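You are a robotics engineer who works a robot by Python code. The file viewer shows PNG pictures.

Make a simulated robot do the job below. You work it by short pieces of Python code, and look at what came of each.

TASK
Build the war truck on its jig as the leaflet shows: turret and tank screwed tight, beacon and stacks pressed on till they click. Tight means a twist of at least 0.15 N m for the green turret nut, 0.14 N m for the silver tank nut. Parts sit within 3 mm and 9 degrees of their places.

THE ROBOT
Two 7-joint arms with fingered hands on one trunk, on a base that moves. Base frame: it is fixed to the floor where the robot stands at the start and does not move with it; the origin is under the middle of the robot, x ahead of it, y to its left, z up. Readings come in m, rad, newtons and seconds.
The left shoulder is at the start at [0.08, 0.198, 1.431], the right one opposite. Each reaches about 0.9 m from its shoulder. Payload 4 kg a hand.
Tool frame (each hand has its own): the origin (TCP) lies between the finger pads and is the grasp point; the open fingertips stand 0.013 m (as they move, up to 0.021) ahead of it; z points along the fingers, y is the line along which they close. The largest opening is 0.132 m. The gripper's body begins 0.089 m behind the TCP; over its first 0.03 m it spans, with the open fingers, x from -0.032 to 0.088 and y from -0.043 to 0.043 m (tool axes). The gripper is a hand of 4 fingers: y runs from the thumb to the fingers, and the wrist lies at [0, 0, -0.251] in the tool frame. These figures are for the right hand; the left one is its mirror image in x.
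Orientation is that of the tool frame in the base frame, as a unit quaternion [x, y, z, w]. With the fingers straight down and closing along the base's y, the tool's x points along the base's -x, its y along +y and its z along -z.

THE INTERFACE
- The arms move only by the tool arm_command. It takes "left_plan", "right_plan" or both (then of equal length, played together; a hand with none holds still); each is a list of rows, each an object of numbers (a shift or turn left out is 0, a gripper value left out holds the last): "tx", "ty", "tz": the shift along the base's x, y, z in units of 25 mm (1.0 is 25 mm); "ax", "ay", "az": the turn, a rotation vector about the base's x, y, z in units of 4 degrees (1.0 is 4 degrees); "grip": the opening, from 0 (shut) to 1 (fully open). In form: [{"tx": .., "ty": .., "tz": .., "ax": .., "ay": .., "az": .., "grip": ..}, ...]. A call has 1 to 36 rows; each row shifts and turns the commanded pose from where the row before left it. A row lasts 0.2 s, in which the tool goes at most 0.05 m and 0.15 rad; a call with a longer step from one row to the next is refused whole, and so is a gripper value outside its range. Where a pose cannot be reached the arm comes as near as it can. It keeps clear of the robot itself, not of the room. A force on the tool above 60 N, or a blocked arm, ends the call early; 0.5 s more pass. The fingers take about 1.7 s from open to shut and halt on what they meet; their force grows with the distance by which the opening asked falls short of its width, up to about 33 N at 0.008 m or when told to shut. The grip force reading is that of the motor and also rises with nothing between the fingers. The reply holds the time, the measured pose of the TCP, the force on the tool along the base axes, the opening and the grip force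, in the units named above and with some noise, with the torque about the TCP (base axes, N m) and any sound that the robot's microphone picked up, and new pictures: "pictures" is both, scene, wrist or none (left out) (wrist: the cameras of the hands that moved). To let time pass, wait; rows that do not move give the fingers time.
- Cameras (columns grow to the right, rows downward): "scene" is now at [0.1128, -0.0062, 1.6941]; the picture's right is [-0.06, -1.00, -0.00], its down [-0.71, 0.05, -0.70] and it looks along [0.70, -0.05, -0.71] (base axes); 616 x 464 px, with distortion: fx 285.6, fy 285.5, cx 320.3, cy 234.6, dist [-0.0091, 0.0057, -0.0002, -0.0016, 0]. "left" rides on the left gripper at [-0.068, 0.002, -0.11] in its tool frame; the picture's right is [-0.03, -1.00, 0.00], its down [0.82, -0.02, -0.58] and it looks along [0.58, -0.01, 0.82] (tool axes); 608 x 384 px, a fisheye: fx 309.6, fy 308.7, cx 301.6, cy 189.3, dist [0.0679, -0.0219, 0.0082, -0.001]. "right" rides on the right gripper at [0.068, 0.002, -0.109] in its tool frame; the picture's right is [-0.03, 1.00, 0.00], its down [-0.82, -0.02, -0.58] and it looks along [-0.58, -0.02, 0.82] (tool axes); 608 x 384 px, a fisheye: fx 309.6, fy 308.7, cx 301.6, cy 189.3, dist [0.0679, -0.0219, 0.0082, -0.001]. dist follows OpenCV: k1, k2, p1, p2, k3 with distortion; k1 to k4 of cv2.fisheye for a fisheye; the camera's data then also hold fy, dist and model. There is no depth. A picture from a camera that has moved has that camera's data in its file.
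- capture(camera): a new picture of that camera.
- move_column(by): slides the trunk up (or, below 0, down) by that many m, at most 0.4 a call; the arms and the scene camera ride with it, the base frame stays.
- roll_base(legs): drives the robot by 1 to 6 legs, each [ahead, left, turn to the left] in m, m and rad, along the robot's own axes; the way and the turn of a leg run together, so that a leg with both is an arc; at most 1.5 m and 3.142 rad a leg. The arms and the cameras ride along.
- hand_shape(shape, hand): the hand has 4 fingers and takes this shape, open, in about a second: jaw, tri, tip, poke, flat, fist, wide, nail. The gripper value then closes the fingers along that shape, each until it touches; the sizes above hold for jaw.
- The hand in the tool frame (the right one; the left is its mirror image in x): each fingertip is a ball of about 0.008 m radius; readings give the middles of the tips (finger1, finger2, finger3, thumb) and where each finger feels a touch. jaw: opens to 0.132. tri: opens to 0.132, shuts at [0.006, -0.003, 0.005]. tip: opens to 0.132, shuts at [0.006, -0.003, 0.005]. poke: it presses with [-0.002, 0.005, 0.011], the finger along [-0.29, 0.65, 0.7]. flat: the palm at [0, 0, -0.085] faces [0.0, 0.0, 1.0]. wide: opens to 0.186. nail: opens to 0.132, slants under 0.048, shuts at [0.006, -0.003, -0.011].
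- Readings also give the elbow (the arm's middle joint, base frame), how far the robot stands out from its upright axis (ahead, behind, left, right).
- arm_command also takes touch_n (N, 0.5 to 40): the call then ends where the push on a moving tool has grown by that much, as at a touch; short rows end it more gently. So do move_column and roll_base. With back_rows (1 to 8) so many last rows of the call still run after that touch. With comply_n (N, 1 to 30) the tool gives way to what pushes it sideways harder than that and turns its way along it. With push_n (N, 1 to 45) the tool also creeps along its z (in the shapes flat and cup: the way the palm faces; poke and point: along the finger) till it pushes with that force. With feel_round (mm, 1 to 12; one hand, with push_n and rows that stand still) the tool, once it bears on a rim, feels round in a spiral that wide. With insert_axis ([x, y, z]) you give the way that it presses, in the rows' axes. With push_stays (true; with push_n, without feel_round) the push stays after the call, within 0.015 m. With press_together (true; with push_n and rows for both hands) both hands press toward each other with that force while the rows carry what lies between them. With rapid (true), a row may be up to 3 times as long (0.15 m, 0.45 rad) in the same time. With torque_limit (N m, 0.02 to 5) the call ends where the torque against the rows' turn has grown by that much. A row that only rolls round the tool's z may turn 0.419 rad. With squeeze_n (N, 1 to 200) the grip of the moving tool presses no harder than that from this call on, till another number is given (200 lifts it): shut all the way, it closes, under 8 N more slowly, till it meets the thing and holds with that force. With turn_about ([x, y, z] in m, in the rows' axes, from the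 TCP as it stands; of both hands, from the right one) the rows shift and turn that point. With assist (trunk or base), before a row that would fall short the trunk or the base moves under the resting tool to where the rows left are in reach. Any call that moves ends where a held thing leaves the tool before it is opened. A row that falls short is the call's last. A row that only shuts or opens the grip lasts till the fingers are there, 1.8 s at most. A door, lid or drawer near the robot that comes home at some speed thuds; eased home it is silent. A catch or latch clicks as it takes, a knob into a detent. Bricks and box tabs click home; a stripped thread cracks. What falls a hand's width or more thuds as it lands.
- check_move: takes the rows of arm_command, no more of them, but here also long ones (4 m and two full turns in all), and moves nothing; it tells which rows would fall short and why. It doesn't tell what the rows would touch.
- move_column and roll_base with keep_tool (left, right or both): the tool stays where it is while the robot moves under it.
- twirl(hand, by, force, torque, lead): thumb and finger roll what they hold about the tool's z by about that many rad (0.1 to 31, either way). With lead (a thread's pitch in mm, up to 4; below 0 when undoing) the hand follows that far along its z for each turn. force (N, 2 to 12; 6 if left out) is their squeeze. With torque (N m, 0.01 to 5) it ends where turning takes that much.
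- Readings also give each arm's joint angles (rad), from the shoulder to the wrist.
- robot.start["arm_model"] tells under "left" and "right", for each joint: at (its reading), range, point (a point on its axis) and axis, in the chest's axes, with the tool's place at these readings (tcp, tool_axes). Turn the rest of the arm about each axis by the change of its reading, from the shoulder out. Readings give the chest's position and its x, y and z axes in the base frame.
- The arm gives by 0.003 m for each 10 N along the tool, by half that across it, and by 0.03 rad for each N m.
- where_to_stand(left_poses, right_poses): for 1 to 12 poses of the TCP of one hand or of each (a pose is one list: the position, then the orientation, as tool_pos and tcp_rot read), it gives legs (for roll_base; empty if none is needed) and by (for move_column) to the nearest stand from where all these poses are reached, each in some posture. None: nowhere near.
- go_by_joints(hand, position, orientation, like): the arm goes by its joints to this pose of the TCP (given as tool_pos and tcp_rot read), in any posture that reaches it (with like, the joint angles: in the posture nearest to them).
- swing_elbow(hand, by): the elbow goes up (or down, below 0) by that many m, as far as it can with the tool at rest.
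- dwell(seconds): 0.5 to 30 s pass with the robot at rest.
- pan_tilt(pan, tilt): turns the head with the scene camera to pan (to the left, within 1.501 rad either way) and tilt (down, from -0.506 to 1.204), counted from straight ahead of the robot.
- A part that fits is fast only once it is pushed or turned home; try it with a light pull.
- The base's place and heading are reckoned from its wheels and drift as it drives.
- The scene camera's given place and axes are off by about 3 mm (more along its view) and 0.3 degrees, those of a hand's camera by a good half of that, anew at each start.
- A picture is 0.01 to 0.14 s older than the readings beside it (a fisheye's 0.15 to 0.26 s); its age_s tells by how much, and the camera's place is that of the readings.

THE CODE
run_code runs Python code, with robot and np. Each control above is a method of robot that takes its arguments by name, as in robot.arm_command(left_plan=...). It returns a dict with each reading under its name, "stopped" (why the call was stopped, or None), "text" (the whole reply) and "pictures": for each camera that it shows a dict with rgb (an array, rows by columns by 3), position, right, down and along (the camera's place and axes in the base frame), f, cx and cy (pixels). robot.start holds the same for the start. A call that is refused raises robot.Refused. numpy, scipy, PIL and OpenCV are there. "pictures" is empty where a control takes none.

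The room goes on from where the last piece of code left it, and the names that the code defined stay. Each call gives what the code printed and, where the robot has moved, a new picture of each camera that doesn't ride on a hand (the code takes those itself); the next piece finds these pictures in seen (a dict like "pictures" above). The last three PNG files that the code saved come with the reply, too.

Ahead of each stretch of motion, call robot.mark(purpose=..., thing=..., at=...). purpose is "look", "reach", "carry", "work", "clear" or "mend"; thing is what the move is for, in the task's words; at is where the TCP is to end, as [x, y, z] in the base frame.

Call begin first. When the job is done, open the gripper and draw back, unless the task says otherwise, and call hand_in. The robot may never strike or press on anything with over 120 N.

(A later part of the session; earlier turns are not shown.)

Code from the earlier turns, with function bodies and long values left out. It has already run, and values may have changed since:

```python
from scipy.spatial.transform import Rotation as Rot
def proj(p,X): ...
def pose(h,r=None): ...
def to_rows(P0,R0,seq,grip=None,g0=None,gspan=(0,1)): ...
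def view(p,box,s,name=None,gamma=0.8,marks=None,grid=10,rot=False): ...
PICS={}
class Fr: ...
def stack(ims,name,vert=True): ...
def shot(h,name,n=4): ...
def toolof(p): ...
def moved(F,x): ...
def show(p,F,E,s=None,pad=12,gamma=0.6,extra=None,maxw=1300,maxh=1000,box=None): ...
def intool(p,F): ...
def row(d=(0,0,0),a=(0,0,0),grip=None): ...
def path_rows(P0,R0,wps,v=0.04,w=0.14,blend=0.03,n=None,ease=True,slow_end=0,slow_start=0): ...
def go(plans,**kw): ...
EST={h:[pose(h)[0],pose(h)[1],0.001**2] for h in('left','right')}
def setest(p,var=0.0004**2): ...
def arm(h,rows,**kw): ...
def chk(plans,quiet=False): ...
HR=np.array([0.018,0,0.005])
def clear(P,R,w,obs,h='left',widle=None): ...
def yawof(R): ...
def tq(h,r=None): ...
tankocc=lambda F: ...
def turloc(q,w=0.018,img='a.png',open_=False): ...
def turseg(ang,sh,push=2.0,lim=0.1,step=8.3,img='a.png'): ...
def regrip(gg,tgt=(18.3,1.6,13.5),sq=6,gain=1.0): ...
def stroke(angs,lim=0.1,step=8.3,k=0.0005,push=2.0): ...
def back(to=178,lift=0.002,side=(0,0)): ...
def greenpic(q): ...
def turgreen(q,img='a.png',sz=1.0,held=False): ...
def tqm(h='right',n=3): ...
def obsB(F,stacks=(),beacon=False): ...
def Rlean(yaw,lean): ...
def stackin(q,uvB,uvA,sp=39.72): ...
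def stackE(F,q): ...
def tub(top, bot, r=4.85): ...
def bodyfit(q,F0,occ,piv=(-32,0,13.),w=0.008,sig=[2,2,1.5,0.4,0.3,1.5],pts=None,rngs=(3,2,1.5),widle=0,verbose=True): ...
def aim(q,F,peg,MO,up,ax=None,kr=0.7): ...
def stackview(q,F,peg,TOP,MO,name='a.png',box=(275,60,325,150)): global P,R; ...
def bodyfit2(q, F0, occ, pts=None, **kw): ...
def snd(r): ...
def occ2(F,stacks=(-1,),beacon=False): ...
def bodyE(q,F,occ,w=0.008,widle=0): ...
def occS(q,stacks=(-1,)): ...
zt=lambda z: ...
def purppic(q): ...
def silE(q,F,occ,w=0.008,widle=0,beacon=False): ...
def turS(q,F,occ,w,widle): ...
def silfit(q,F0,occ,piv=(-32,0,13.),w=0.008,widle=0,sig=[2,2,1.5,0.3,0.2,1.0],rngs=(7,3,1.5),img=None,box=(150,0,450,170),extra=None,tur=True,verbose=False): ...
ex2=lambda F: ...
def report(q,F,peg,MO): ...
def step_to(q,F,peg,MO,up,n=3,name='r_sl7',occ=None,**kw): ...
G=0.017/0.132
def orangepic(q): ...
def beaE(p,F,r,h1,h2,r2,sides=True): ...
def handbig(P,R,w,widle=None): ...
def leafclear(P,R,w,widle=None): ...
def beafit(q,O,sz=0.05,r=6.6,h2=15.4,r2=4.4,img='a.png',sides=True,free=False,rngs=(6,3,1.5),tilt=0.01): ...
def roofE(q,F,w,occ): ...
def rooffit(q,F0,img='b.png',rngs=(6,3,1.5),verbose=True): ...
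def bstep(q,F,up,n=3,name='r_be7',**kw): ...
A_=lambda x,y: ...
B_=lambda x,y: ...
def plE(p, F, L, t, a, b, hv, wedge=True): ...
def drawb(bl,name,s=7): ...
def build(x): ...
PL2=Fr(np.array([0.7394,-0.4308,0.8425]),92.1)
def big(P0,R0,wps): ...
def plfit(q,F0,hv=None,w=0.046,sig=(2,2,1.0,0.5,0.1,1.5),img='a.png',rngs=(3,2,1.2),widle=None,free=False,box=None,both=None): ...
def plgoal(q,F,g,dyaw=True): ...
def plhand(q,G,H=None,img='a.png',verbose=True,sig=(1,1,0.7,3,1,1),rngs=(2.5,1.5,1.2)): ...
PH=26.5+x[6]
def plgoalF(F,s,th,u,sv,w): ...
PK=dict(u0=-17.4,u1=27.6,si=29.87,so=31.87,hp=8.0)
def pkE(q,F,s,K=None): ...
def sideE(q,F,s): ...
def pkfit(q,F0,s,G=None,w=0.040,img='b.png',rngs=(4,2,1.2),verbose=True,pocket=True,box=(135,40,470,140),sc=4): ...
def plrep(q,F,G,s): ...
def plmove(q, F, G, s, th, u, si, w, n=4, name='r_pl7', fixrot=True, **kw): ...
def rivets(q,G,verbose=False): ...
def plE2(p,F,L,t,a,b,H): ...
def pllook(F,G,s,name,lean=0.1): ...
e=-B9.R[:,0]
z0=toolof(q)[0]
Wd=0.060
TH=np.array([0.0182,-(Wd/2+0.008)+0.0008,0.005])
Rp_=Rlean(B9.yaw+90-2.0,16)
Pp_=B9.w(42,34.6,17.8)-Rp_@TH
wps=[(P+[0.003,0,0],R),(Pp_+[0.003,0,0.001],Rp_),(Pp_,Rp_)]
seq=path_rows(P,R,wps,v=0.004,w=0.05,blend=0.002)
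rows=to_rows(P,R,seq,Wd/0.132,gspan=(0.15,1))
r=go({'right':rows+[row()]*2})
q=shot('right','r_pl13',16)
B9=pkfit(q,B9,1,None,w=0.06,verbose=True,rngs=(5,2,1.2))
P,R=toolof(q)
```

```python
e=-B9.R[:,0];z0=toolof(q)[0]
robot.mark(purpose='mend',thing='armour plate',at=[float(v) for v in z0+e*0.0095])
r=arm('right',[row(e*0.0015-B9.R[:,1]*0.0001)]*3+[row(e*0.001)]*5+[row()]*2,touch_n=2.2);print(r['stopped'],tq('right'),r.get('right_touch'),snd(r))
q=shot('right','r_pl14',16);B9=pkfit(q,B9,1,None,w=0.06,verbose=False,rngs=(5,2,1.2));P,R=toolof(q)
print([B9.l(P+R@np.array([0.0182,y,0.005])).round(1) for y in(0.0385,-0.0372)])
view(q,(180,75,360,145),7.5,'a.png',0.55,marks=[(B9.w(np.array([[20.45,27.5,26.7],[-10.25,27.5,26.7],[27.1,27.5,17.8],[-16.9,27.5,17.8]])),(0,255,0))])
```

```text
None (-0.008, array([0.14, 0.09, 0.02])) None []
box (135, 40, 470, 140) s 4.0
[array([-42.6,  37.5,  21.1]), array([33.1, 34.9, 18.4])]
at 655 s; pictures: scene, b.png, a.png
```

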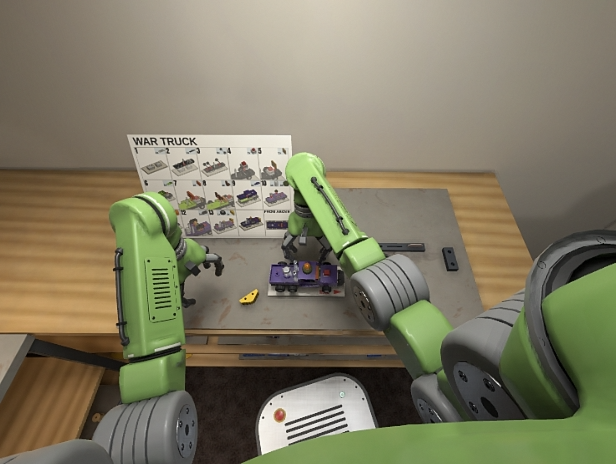

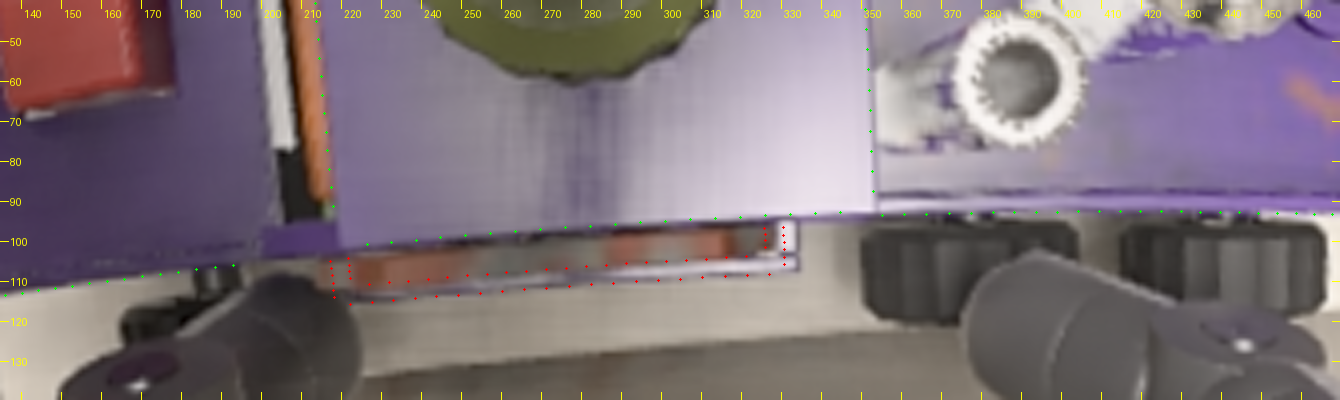

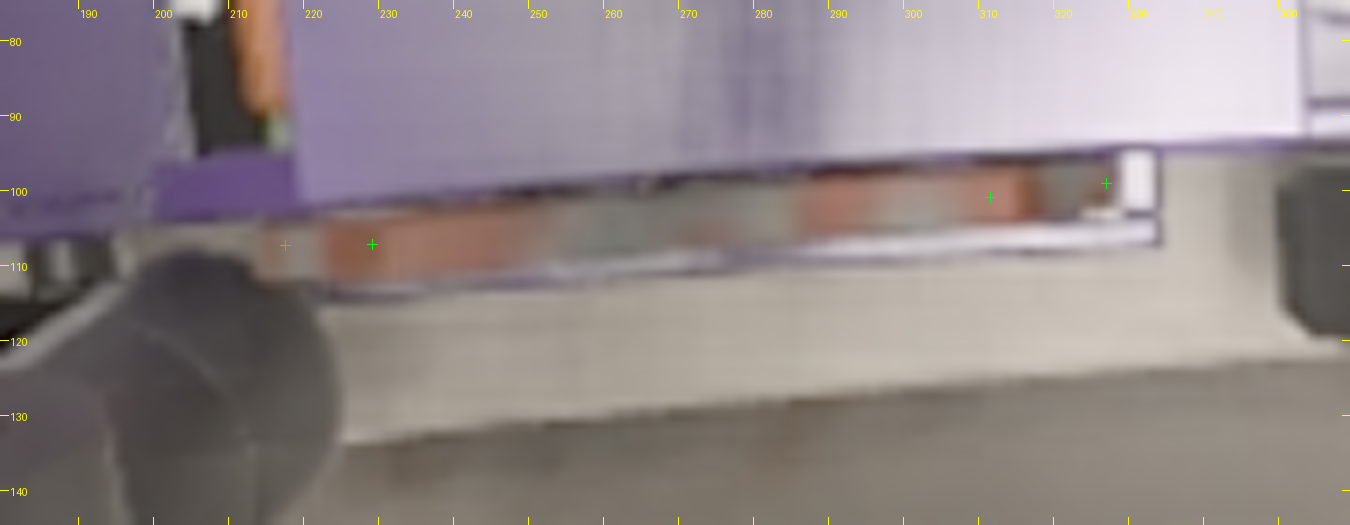

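```python
e=-B9.R[:,0];z0=toolof(q)[0]
r=arm('right',[row(e*0.0008-B9.R[:,1]*0.0001+[0,0,-0.0001])]*4+[row(e*0.0005)]+[row()]*2,touch_n=2.2);print(r['stopped'],tq('right'),r.get('right_touch'),snd(r))
q=shot('right','r_pl15',16);B9=pkfit(q,B9,1,None,w=0.06,verbose=False,rngs=(5,2,1.2));P,R=toolof(q)
print([B9.l(P+R@np.array([0.0182,y,0.005])).round(1) for y in(0.0385,-0.0372)])
view(q,(170,75,350,145),7.5,'a.png',0.55,marks=[(B9.w(np.array([[20.45,27.5,26.7],[-10.25,27.5,26.7],[27.1,27.5,17.8],[-16.9,27.5,17.8]])),(0,255,0))])
```

```text
None (0.023, array([ 0.52, -0.41,  0.29])) [None, None, None, [0.0251, -0.0358, 0.0073]] []
box (135, 40, 470, 140) s 4.0
[array([-46.7,  37.3,  20.9]), array([28.9, 34.8, 18.6])]
at 656 s; pictures: scene, b.png, a.png
```

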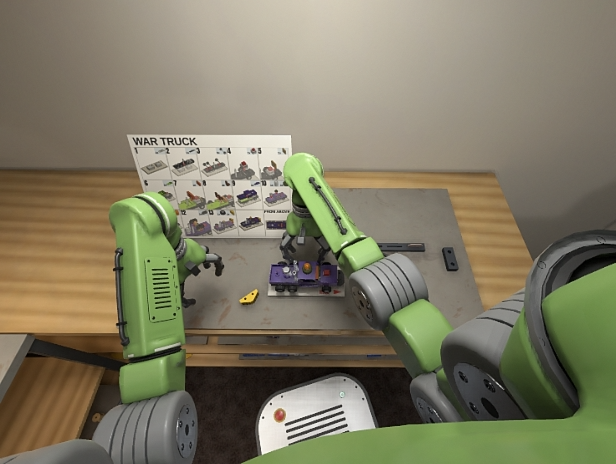

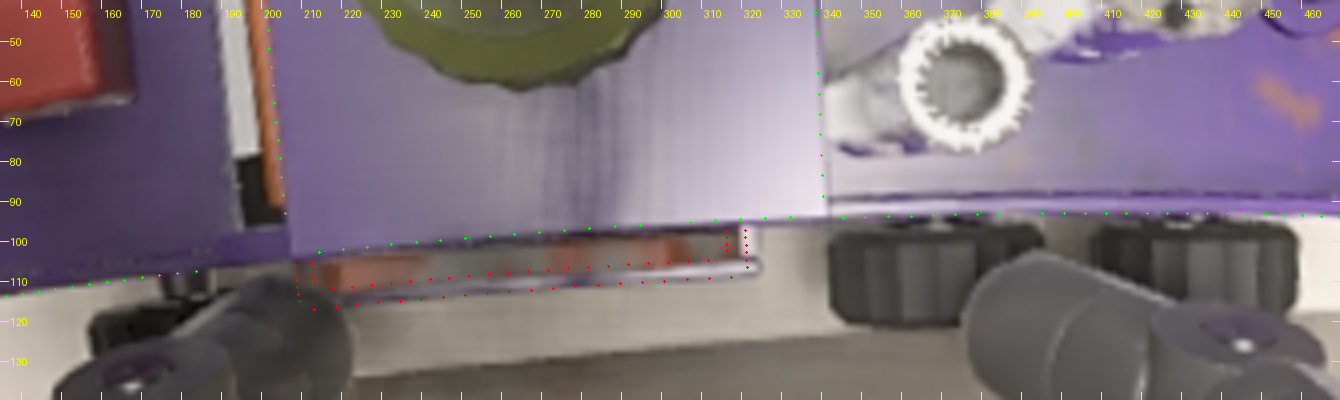

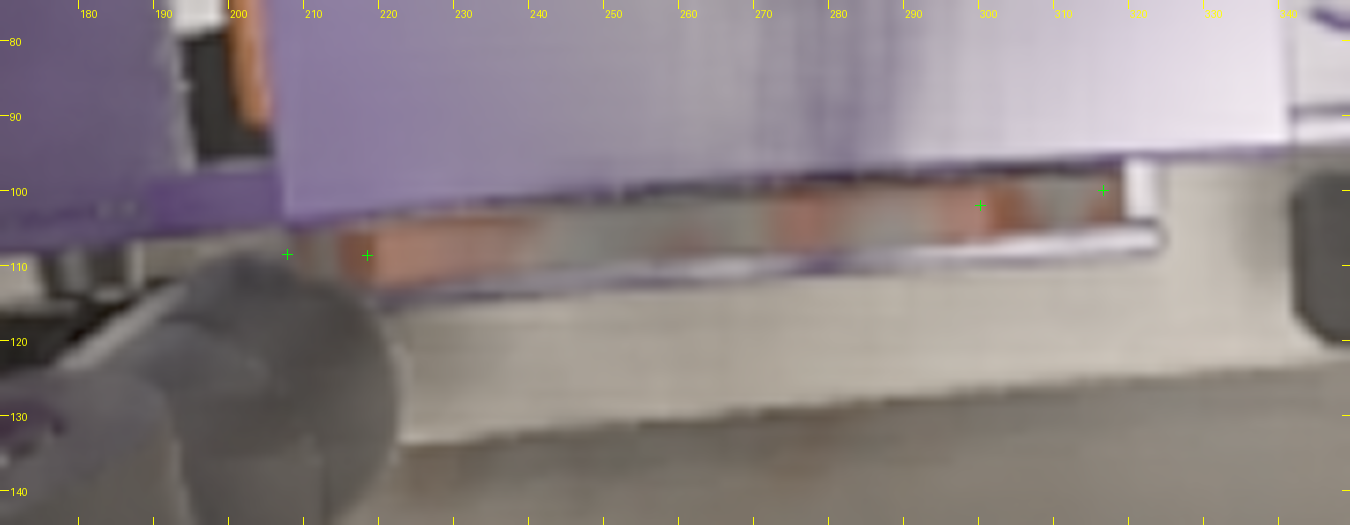

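```python
P,R=pose('right');print(P,yawof(R),tq('right'))
print(B9.l(P))
robot.mark(purpose='clear',thing='first armour plate',at=list(map(float,P+[0.005,0,0.004])))
d=B9.w(1.0,5,3)-B9.w(0,0,0)
r=arm('right',[row(d*0.4),row(d*0.4),row(d*0.2),row(),row()]);print(r['stopped'],tq('right'),r.get('right_touch'),snd(r))
q=shot('right','r_pl16',14)
F=pkfit(q,B9,1,None,verbose=True)
Fs=plgoalF(F,1,0,5.1,27.9,0)
im1=view(q,(200,60,420,160),6,None,0.5)
im2=show(q,Fs,plE2(q,Fs,44,2.95,6.65,8.9,PH),box=(200,60,420,160),s=6,gamma=0.5,extra=[(F.w(pkE(q,F,1)[:,:3]),(255,0,0))]);stack([im1,im2],'a.png')
view(q,(0,0,608,384),2,'c.png',0.7,grid=50)
```

```text
[ 0.6715 -0.1157  0.8714] -1.26474737576845 (0.023, array([ 0.52, -0.41,  0.29]))
[-8.4324 54.9453 18.8805]
None (0.01, array([ 0.12,  0.51, -0.04])) None []
x [ 0.29 -1.12 -0.84 -0.59  0.04  0.02] 
sd [0.08 0.05 0.2  0.16 0.13 0.05] ['160/161 med 0.32']
box (135, 40, 470, 140) s 4.0
box (200, 60, 420, 160) s 6.0
at 658 s; pictures: scene, b.png, a.png, c.png
```

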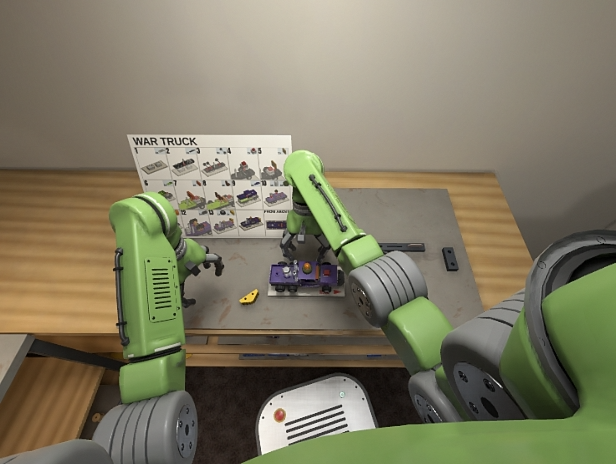

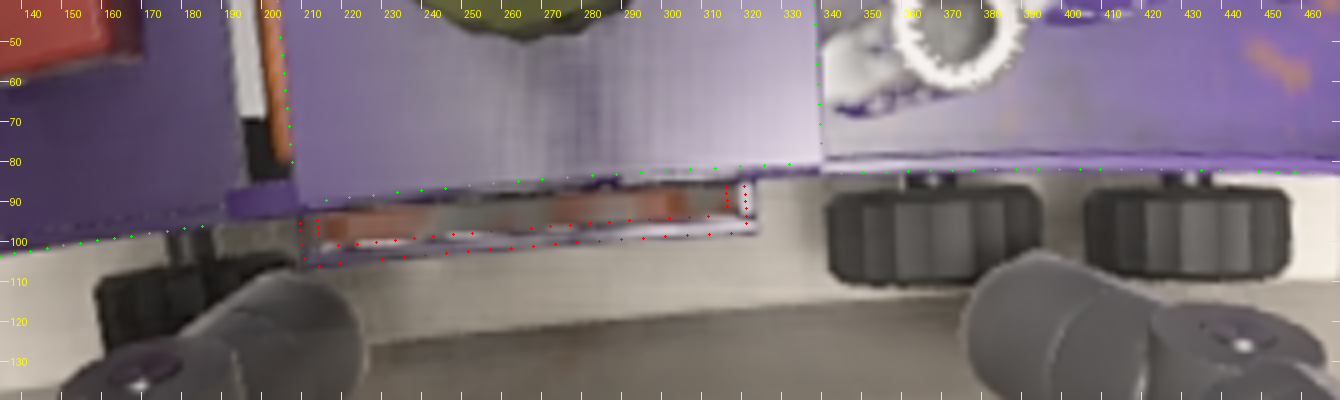

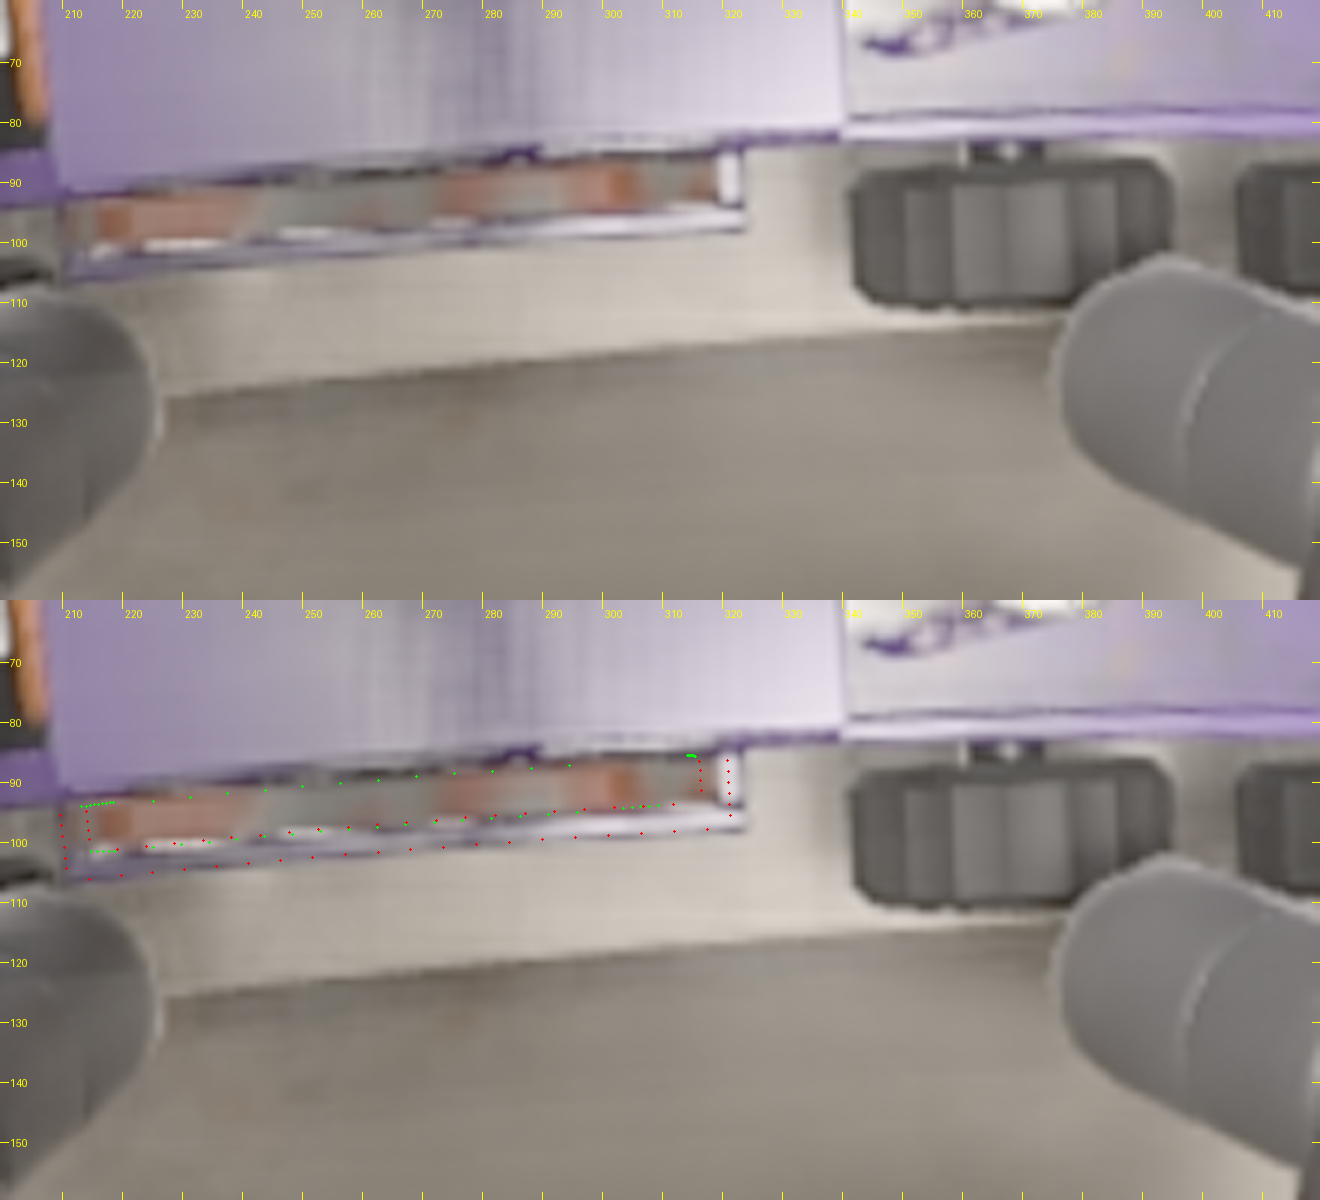

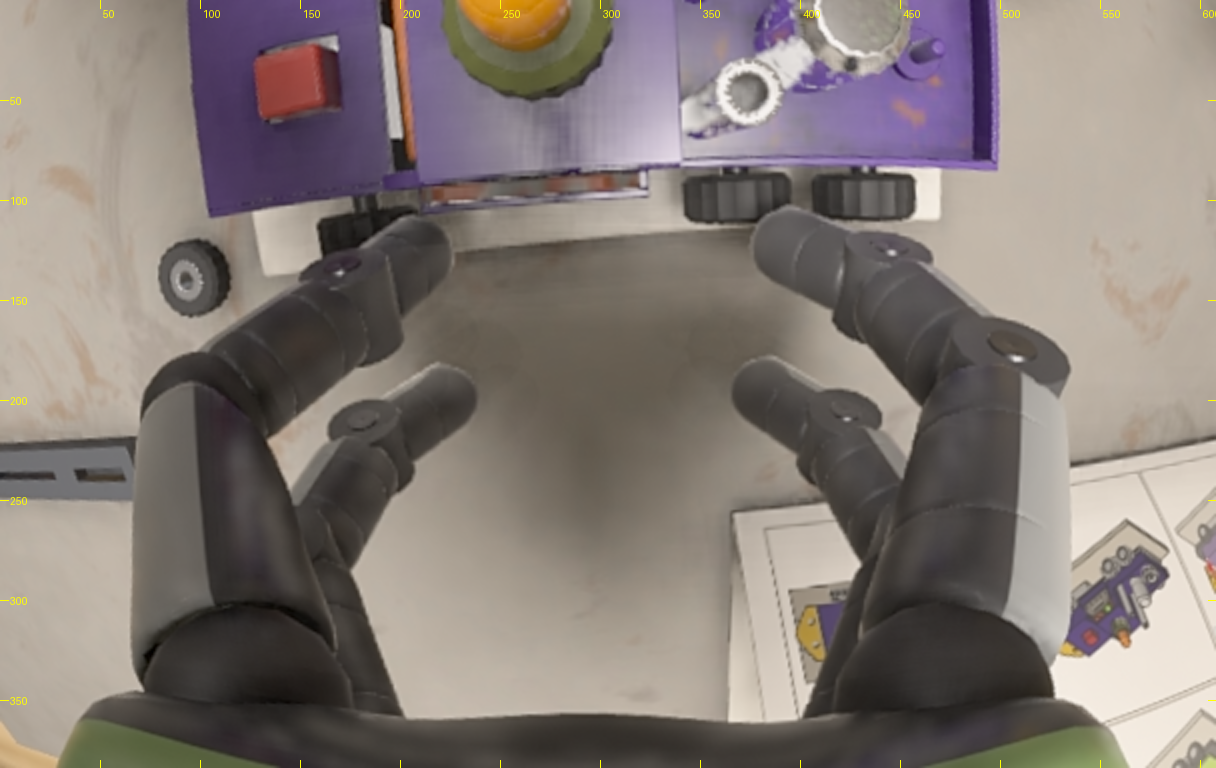

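```python
B10=F
print('cam in B',B10.l(q['position']) if 'position' in q else None)
im=view(q,(200,82,262,112),20,None,0.45);im2=view(q,(275,76,337,106),20,None,0.45)
stack([im,im2],'a.png')
for w0 in (0,4,8):
    pts=[(5.1+22,w0+17.8),(5.1+15.35,w0+26.7),(5.1-15.35,w0+26.7),(5.1-22,w0+17.8)]
    print(w0,[proj(q,B10.w(u,27.9,w))[0].round(1).tolist() for u,w in pts])
print('pocket',[proj(q,B10.w(u,31,8))[0].round(1).tolist() for u in (29.6,27.6,-17.4,-19.4)])
print('roof',[proj(q,B10.w(u,24.8,37.2))[0].round(1).tolist() for u in (21.7,-23.8)])
```

```text
cam in B [ -8.3895  25.1973 145.1469]
0 [[209.5, 98.2], [220.0, 97.5], [300.6, 90.8], [316.7, 89.3]]
4 [[206.8, 98.7], [217.5, 98.1], [300.8, 91.0], [317.4, 89.5]]
8 [[204.0, 99.3], [214.8, 98.6], [301.0, 91.3], [318.2, 89.7]]
pocket [[210.7, 104.6], [215.0, 104.1], [316.7, 96.0], [321.3, 95.7]]
roof [[208.6, 90.6], [340.2, 80.4]]
at 658 s; pictures: a.png
```

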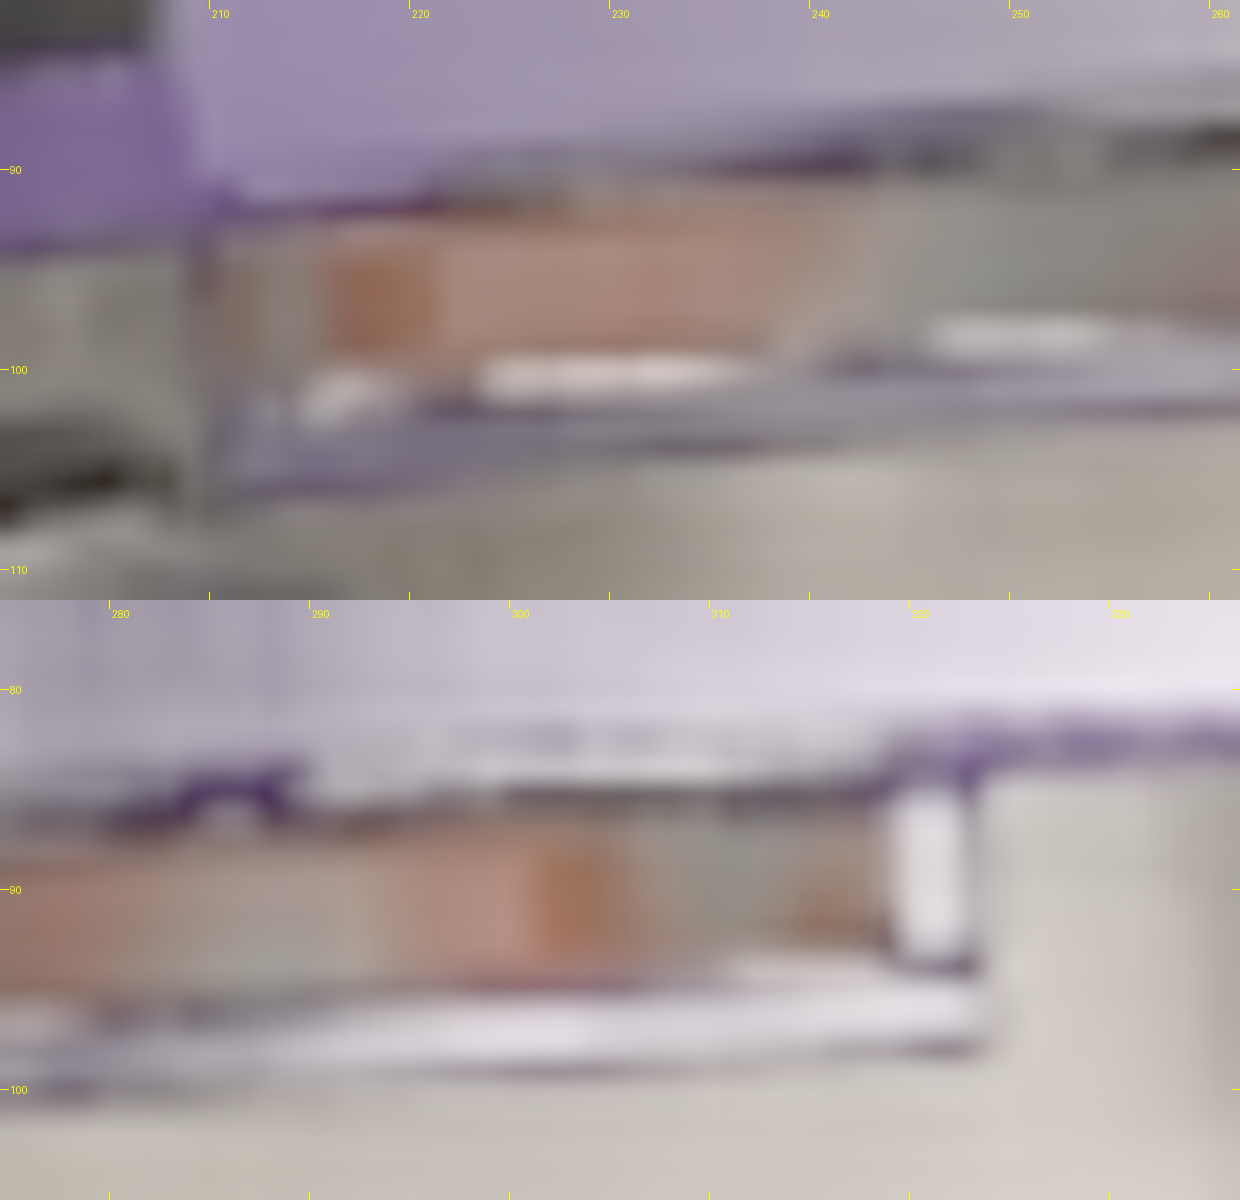

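```python
for k in ['r_pl1','r_pl2','r_pl3','r_pl4','r_pl5','r_pl6','r_pl7']:
    p=PICS[k];P_,R_=toolof(p);print(k,P_.round(4),round(yawof(R_),1),np.degrees(np.arcsin(R_[2,0])).round(1),np.linalg.norm(p['tips'][0]-p['tips'][3]).round(4))
print(PL2.O,PL2.R.round(3),PK)
stack([view(PICS[k],(200,40,410,190),4,None,0.6) for k in ['r_pl1','r_pl3']],'a.png')
stack([view(PICS[k],(200,60,410,160),5,None,0.6) for k in ['r_pl4','r_pl5']],'b.png')
```

```text
r_pl1 [ 0.7549 -0.3726  0.8542] 1.9 0.1 0.0624
r_pl2 [ 0.7557 -0.3719  0.8431] 2.7 0.2 0.0601
r_pl3 [ 0.7552 -0.3719  0.8383] 2.6 0.2 0.0614
r_pl4 [ 0.756  -0.3724  0.8371] 3.2 0.2 0.0554
r_pl5 [ 0.756  -0.3713  0.8543] 3.1 0.3 0.0553
r_pl6 [ 0.6744 -0.1297  0.8907] 1.7 18.2 0.0542
r_pl7 [ 0.6701 -0.1281  0.8809] 2.7 17.9 0.0542
[ 0.7394 -0.4308  0.8425] [[-0.037 -0.999  0.   ]
 [ 0.999 -0.037  0.   ]
 [ 0.     0.     1.   ]] {'u0': -17.4, 'u1': 27.6, 'si': 29.87, 'so': 31.87, 'hp': 8.0}
at 658 s; pictures: a.png, b.png
```

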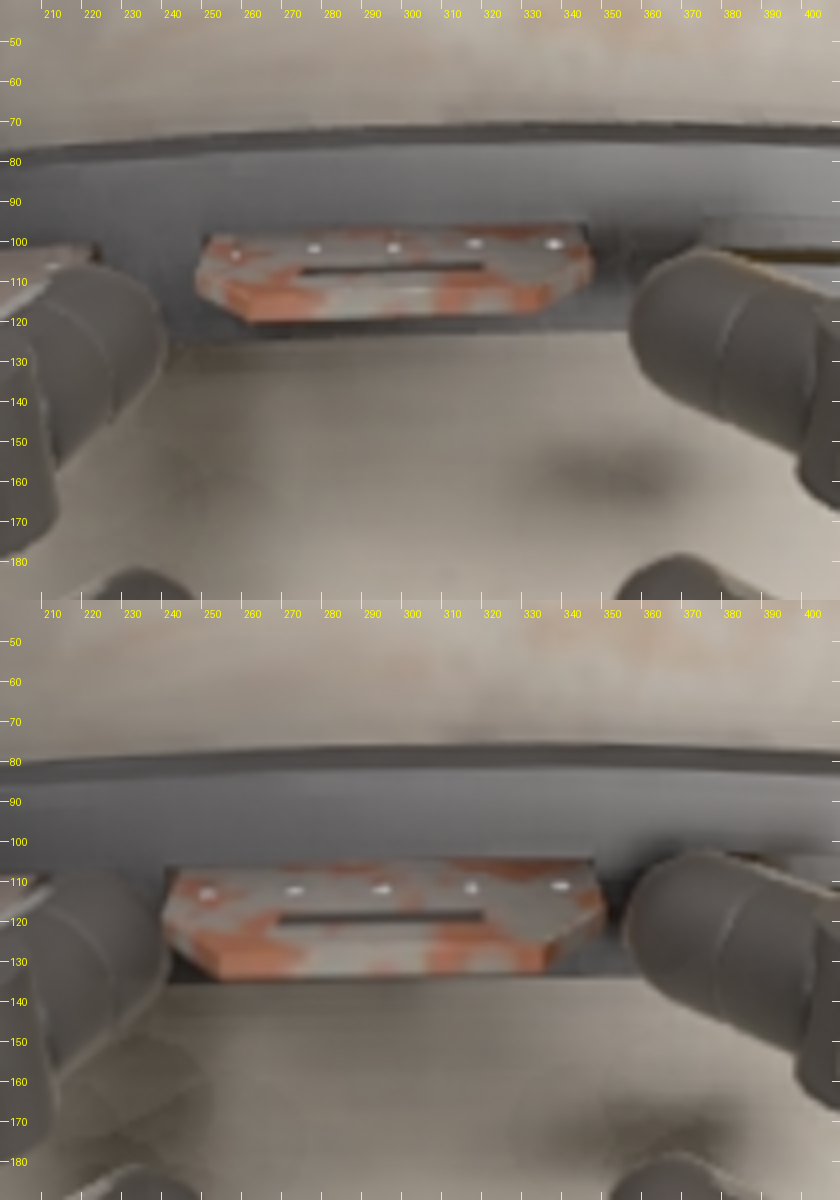

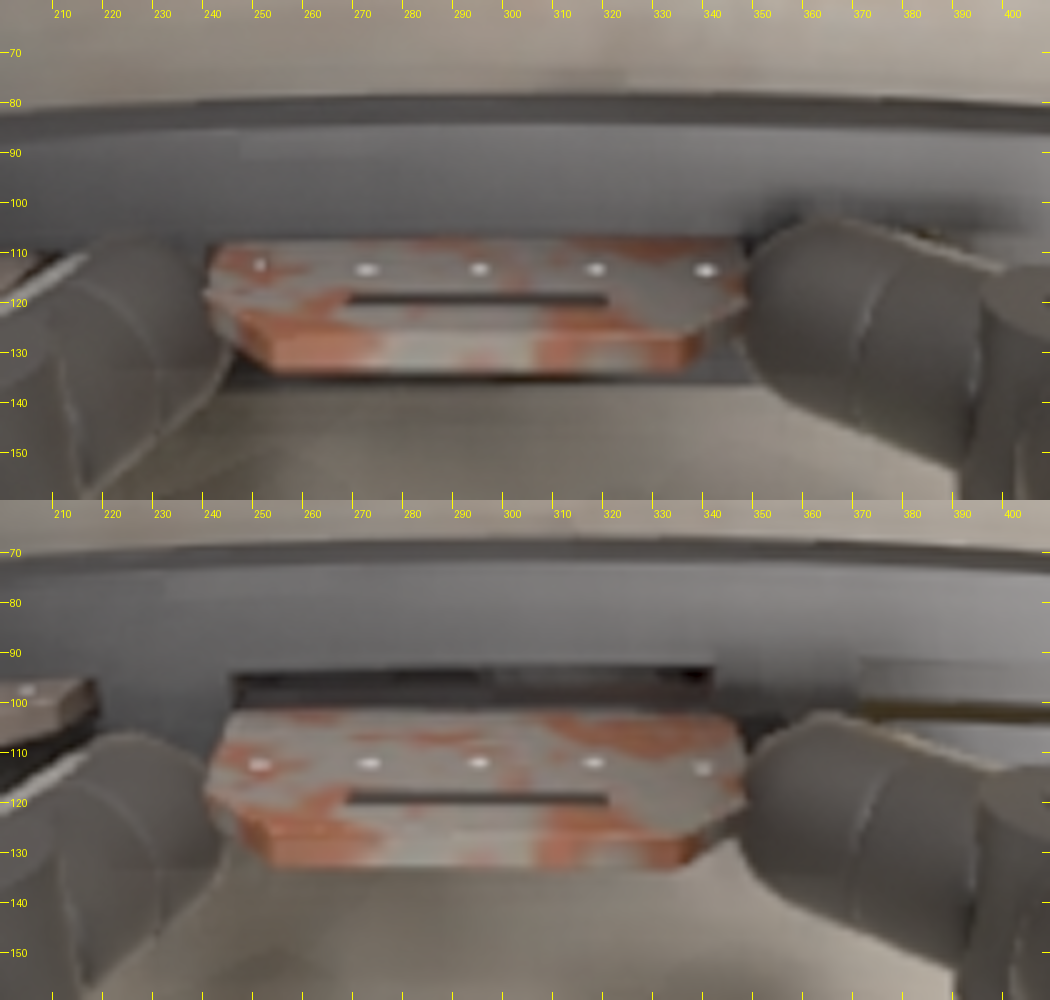

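```python
setest(q);P,R,_=EST['right']
Rg=Rlean(2.1,-5.5)
# plate 2 leaning 6 deg toward the robot about its foot
foot=PL2.w(0,0,-PH);Rl=Rot.from_rotvec(PL2.R[:,0]*np.radians(-6)).as_matrix()
if (Rl@np.array([0,0,1]))[0]>0: Rl=Rl.T
PL2l=Fr(foot+Rl@np.array([0,0,PH/1000])+np.array([0.0012,0,0]),R=Rl@PL2.R);print(PL2l.O,PL2l.R[:,2])
Pg=PL2l.w(0,0,-10.4)-Rg@np.array([0.0184,0.001,0.005]);Ppre=Pg-Rg[:,2]*0.019
print(Pg,Ppre)
wps=[(P+[0.008,-0.012,0.030],R),(np.array([0.735,-0.36,0.915]),Rlean(2,-2)),(Ppre-Rg[:,2]*0.022,Rg),(Ppre,Rg)]
seq=path_rows(P,R,wps,v=0.04,blend=0.03,slow_start=0.02,slow_end=0.04)
ob=obsB(B10,(1,-1),True);ob['plate']=(B10,(-17.5,26,0),(27.5,30,26.7))
for Pp,Rp in seq[:9]:
    c=clear(Pp,Rp,0.06,ob,'right');print(Pp.round(3),min(c.items(),key=lambda a:a[1]),leafclear(Pp,Rp,0.06))
rows=to_rows(P,R,seq,0.050/0.132,gspan=(0.4,1))+[row()]*2
print(len(rows),chk({'right':rows}))
```

```text
[ 0.7378 -0.4309  0.8424] [-0.1045 -0.0038  0.9945]
[ 0.7568 -0.4312  0.8388] [ 0.7549 -0.4313  0.8577]
[ 0.676 -0.118  0.876] ('plate', 2.8) (np.float64(70.0), np.float64(42.1), np.float64(45.7))
[ 0.683 -0.134  0.9  ] ('cab', 19.8) (np.float64(76.1), np.float64(68.6), np.float64(69.4))
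[ 0.692 -0.171  0.906] ('cab', 28.7) (np.float64(85.4), np.float64(91.8), np.float64(76.0))
[ 0.701 -0.21   0.908] ('plate', 41.3) (np.float64(106.3), np.float64(120.3), np.float64(78.7))
[ 0.71  -0.248  0.909] ('hood', 51.7) (np.float64(134.5), np.float64(152.9), np.float64(81.5))
[ 0.718 -0.286  0.911] ('hood', 73.6) (np.float64(166.1), np.float64(187.7), np.float64(84.3))
[ 0.727 -0.325  0.913] ('hood', 105.3) (np.float64(199.8), np.float64(223.4), np.float64(87.1))
[ 0.736 -0.363  0.911] ('hood', 137.1) (np.float64(234.0), np.float64(256.9), np.float64(84.1))
[ 0.745 -0.398  0.896] ('hood', 165.7) (np.float64(265.4), np.float64(284.5), np.float64(68.9))
14 every row is in reach
at 658 s; pictures: scene
```

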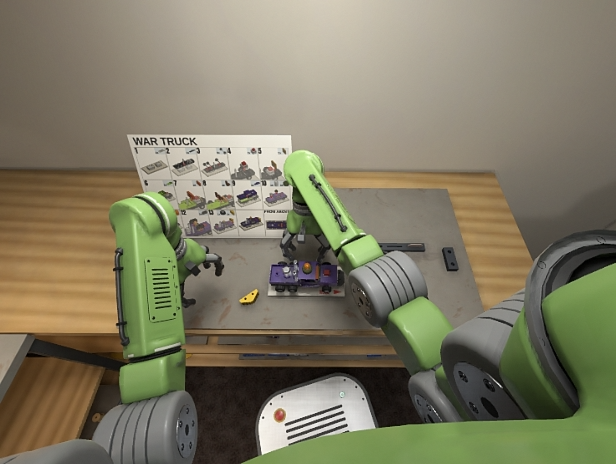

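```python
wps=[(P+[0.011,-0.010,0.026],R),(np.array([0.735,-0.36,0.915]),Rlean(2,-2)),(Ppre-Rg[:,2]*0.022,Rg),(Ppre,Rg)]
seq=path_rows(P,R,wps,v=0.04,blend=0.03,slow_start=0.03,slow_end=0.04)
rows=to_rows(P,R,seq,0.050/0.132,gspan=(0.4,1))+[row()]*2
robot.mark(purpose='reach',thing='second armour plate',at=list(map(float,Pg)))
r=go({'right':rows});print(r['stopped'],tq('right'),snd(r),r['right_opening'] if 'right_opening' in r else None)
q=shot('right','r_pm1',14)
F2,x=plfit(q,PL2l,w=0.050,sig=(2,2,1.0,3,0.1,1.5),rngs=(5,3,2,1.2));print(x.round(2),F2.O,F2.R[:,2],F2.yaw() if callable(F2.yaw) else F2.yaw)
view(q,(150,30,450,200),4,'b.png',0.6)
```

```text
None (-0.002, array([-0.08, -0.14,  0.06])) [] None
box (223, 68, 366, 139) s 7.0
[-1.44  0.3   0.93  5.38  0.01  0.01  0.    0.   -0.    0.    0.    0.  ] [ 0.7375 -0.4324  0.8432] [-0.0109 -0.0002  0.9999] 92.11421955378029
at 661 s; pictures: scene, a.png, b.png
```

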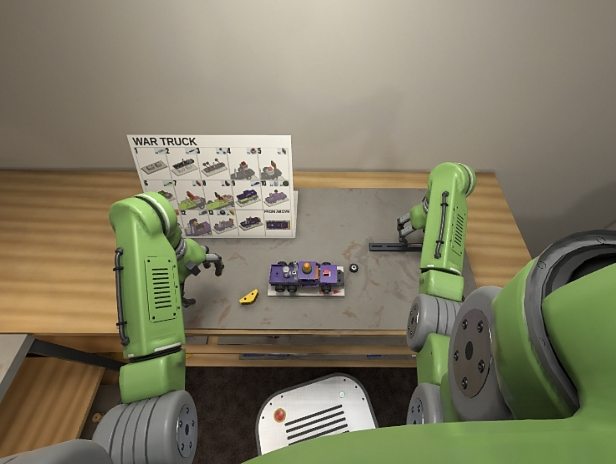

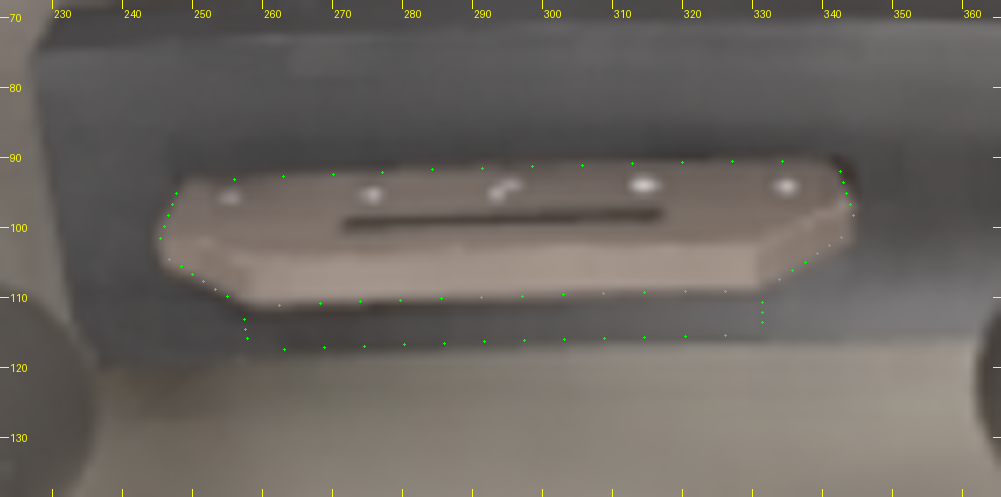

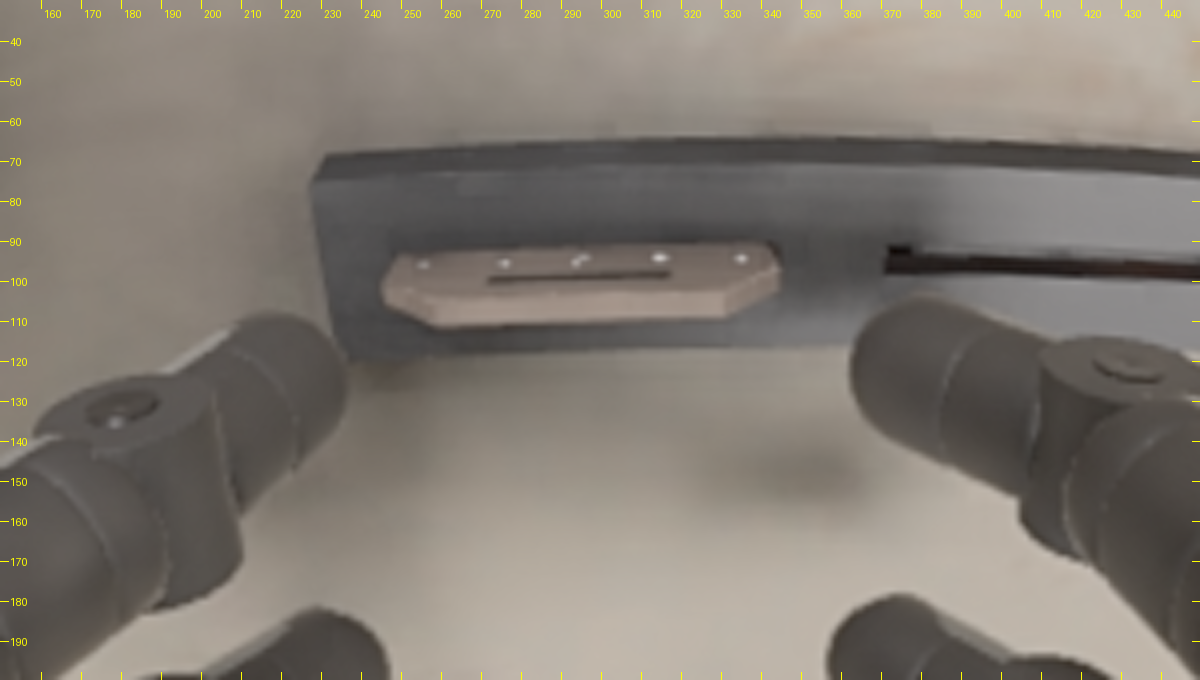

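```python
F0=moved(F2,np.array([0,2.9,0,-7.5,0,0.]))
F2b,x=plfit(q,F0,w=0.050,sig=(2,2,1.0,4,0.1,1.5),rngs=(2.5,2,1.2));print(x.round(2),F2b.O,F2b.R[:,2],F2b.yaw())
P,R=toolof(q);G=intool(q,F2b);print((G.w(0,0,-10.4)*1000).round(2),G.R.round(3))
```

```text
box (223, 68, 365, 133) s 7.0
Traceback (most recent call last):
  File "code326", line 2, in <module>
    F2b,x=plfit(q,F0,w=0.050,sig=(2,2,1.0,4,0.1,1.5),rngs=(2.5,2,1.2));print(x.round(2),F2b.O,F2b.R[:,2],F2b.yaw())
                                                                                                         ~~~~~~~^^
TypeError: 'numpy.float64' object is not callable
at 661 s; pictures: a.png
```

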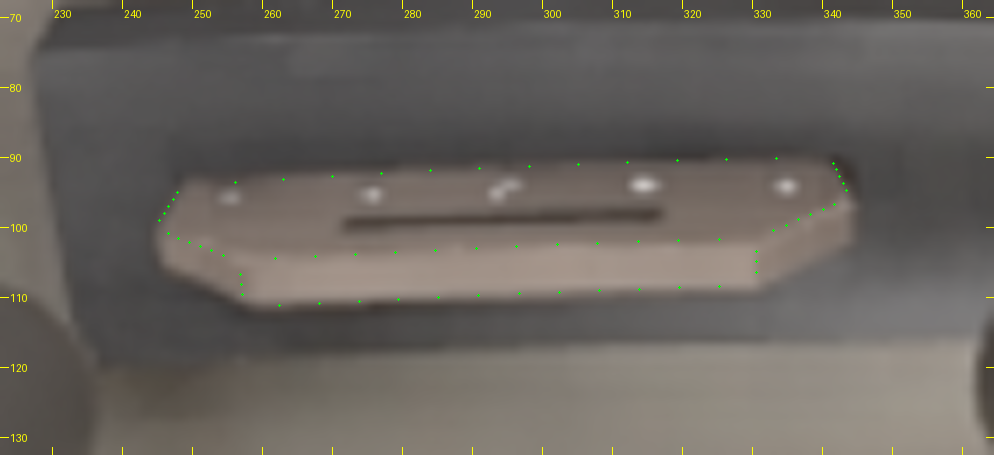

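```python
print(x.round(2),F2b.O,F2b.R[:,2],F2b.yaw)
P,R=toolof(q);G=intool(q,F2b);print((G.w(0,0,-10.4)*1000).round(2),G.R.round(3))
# ball silhouettes: check the pinch line against the measured fingertips
tp=(q['tips']-q['tool'][0])@q['tool'][1];print((tp*1000).round(1))
for k in ['r_pl4','r_pl5','r_pl6']:
    p=PICS[k];print(k,(((p['tips']-p['tool'][0])@p['tool'][1])*1000).round(1)[[0,3]])
print(HR if 'HR' in globals() else None)
```

```text
[-0.26 -0.33 -1.78 -1.21 -0.01  0.68 -0.    0.    0.    0.    0.    0.  ] [ 0.7352 -0.4327  0.8415] [-0.162  -0.0061  0.9868] 92.78511177860028
[21.29 -1.15 24.23] [[ 0.015  0.998  0.066]
 [ 1.    -0.016  0.001]
 [ 0.002  0.066 -0.998]]
[[801.1 484.8 779.3]
 [836.8 485.4 775.8]
 [839.2 420.1 775.5]
 [803.7 418.8 778.6]]
r_pl4 [[712.5 438.6 834.9]
 [714.8 383.2 835.5]]
r_pl5 [[711.7 438.1 851.7]
 [713.4 382.8 852.5]]
r_pl6 [[ 343.2  158.8 1046.7]
 [ 343.5  104.6 1046. ]]
[0.018 0.    0.005]
at 661 s; pictures: none, as the robot has not moved
```

```python
setest(q);P,R,_=EST['right']
Fp2=Fr(F2b.O+(q['position']-F2b.O)/np.linalg.norm(q['position']-F2b.O)*0.0006,R=F2b.R)
Rg=Rlean(2.75,-9)
Pg=Fp2.w(0,0,-10.4)-Rg@np.array([0.0184,0.0008,0.005]);print(Pg, Pg-P)
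P1=Pg-Rg[:,2]*0.004
seq=path_rows(P,R,[(P1,Rg)],v=0.006,n=5)
rows=to_rows(P,R,seq)+[row()]*2
r=go({'right':rows});print(r['stopped'],tq('right'),snd(r))
q=shot('right','r_pm2',14)
F2c,x=plfit(q,Fp2,w=0.050,sig=(2,2,1.0,1.5,0.1,1.5),rngs=(2.5,2,1.2));print(x.round(2),F2c.O,F2c.R[:,2],F2c.yaw)
G=intool(q,F2c);print((G.w(0,0,-10.4)*1000).round(2),G.R.round(3))
view(q,(190,70,410,160),6,'b.png',0.6)
```

```text
[ 0.754  -0.4326  0.8396] [-0.0017 -0.0017 -0.0178]
None (0.005, array([-0.08, -0.29,  0.44])) []
box (226, 84, 377, 155) s 7.0
[-0.74  0.45 -1.14 -0.08 -0.02 -0.11 -0.    0.    0.   -0.    0.    0.  ] [ 0.7347 -0.4334  0.8408] [-0.1634 -0.0064  0.9865] 92.68081176975521
[17.97  2.07  9.51] [[ 0.     1.     0.009]
 [ 1.    -0.     0.003]
 [ 0.003  0.009 -1.   ]]
at 662 s; pictures: scene, a.png, b.png
```

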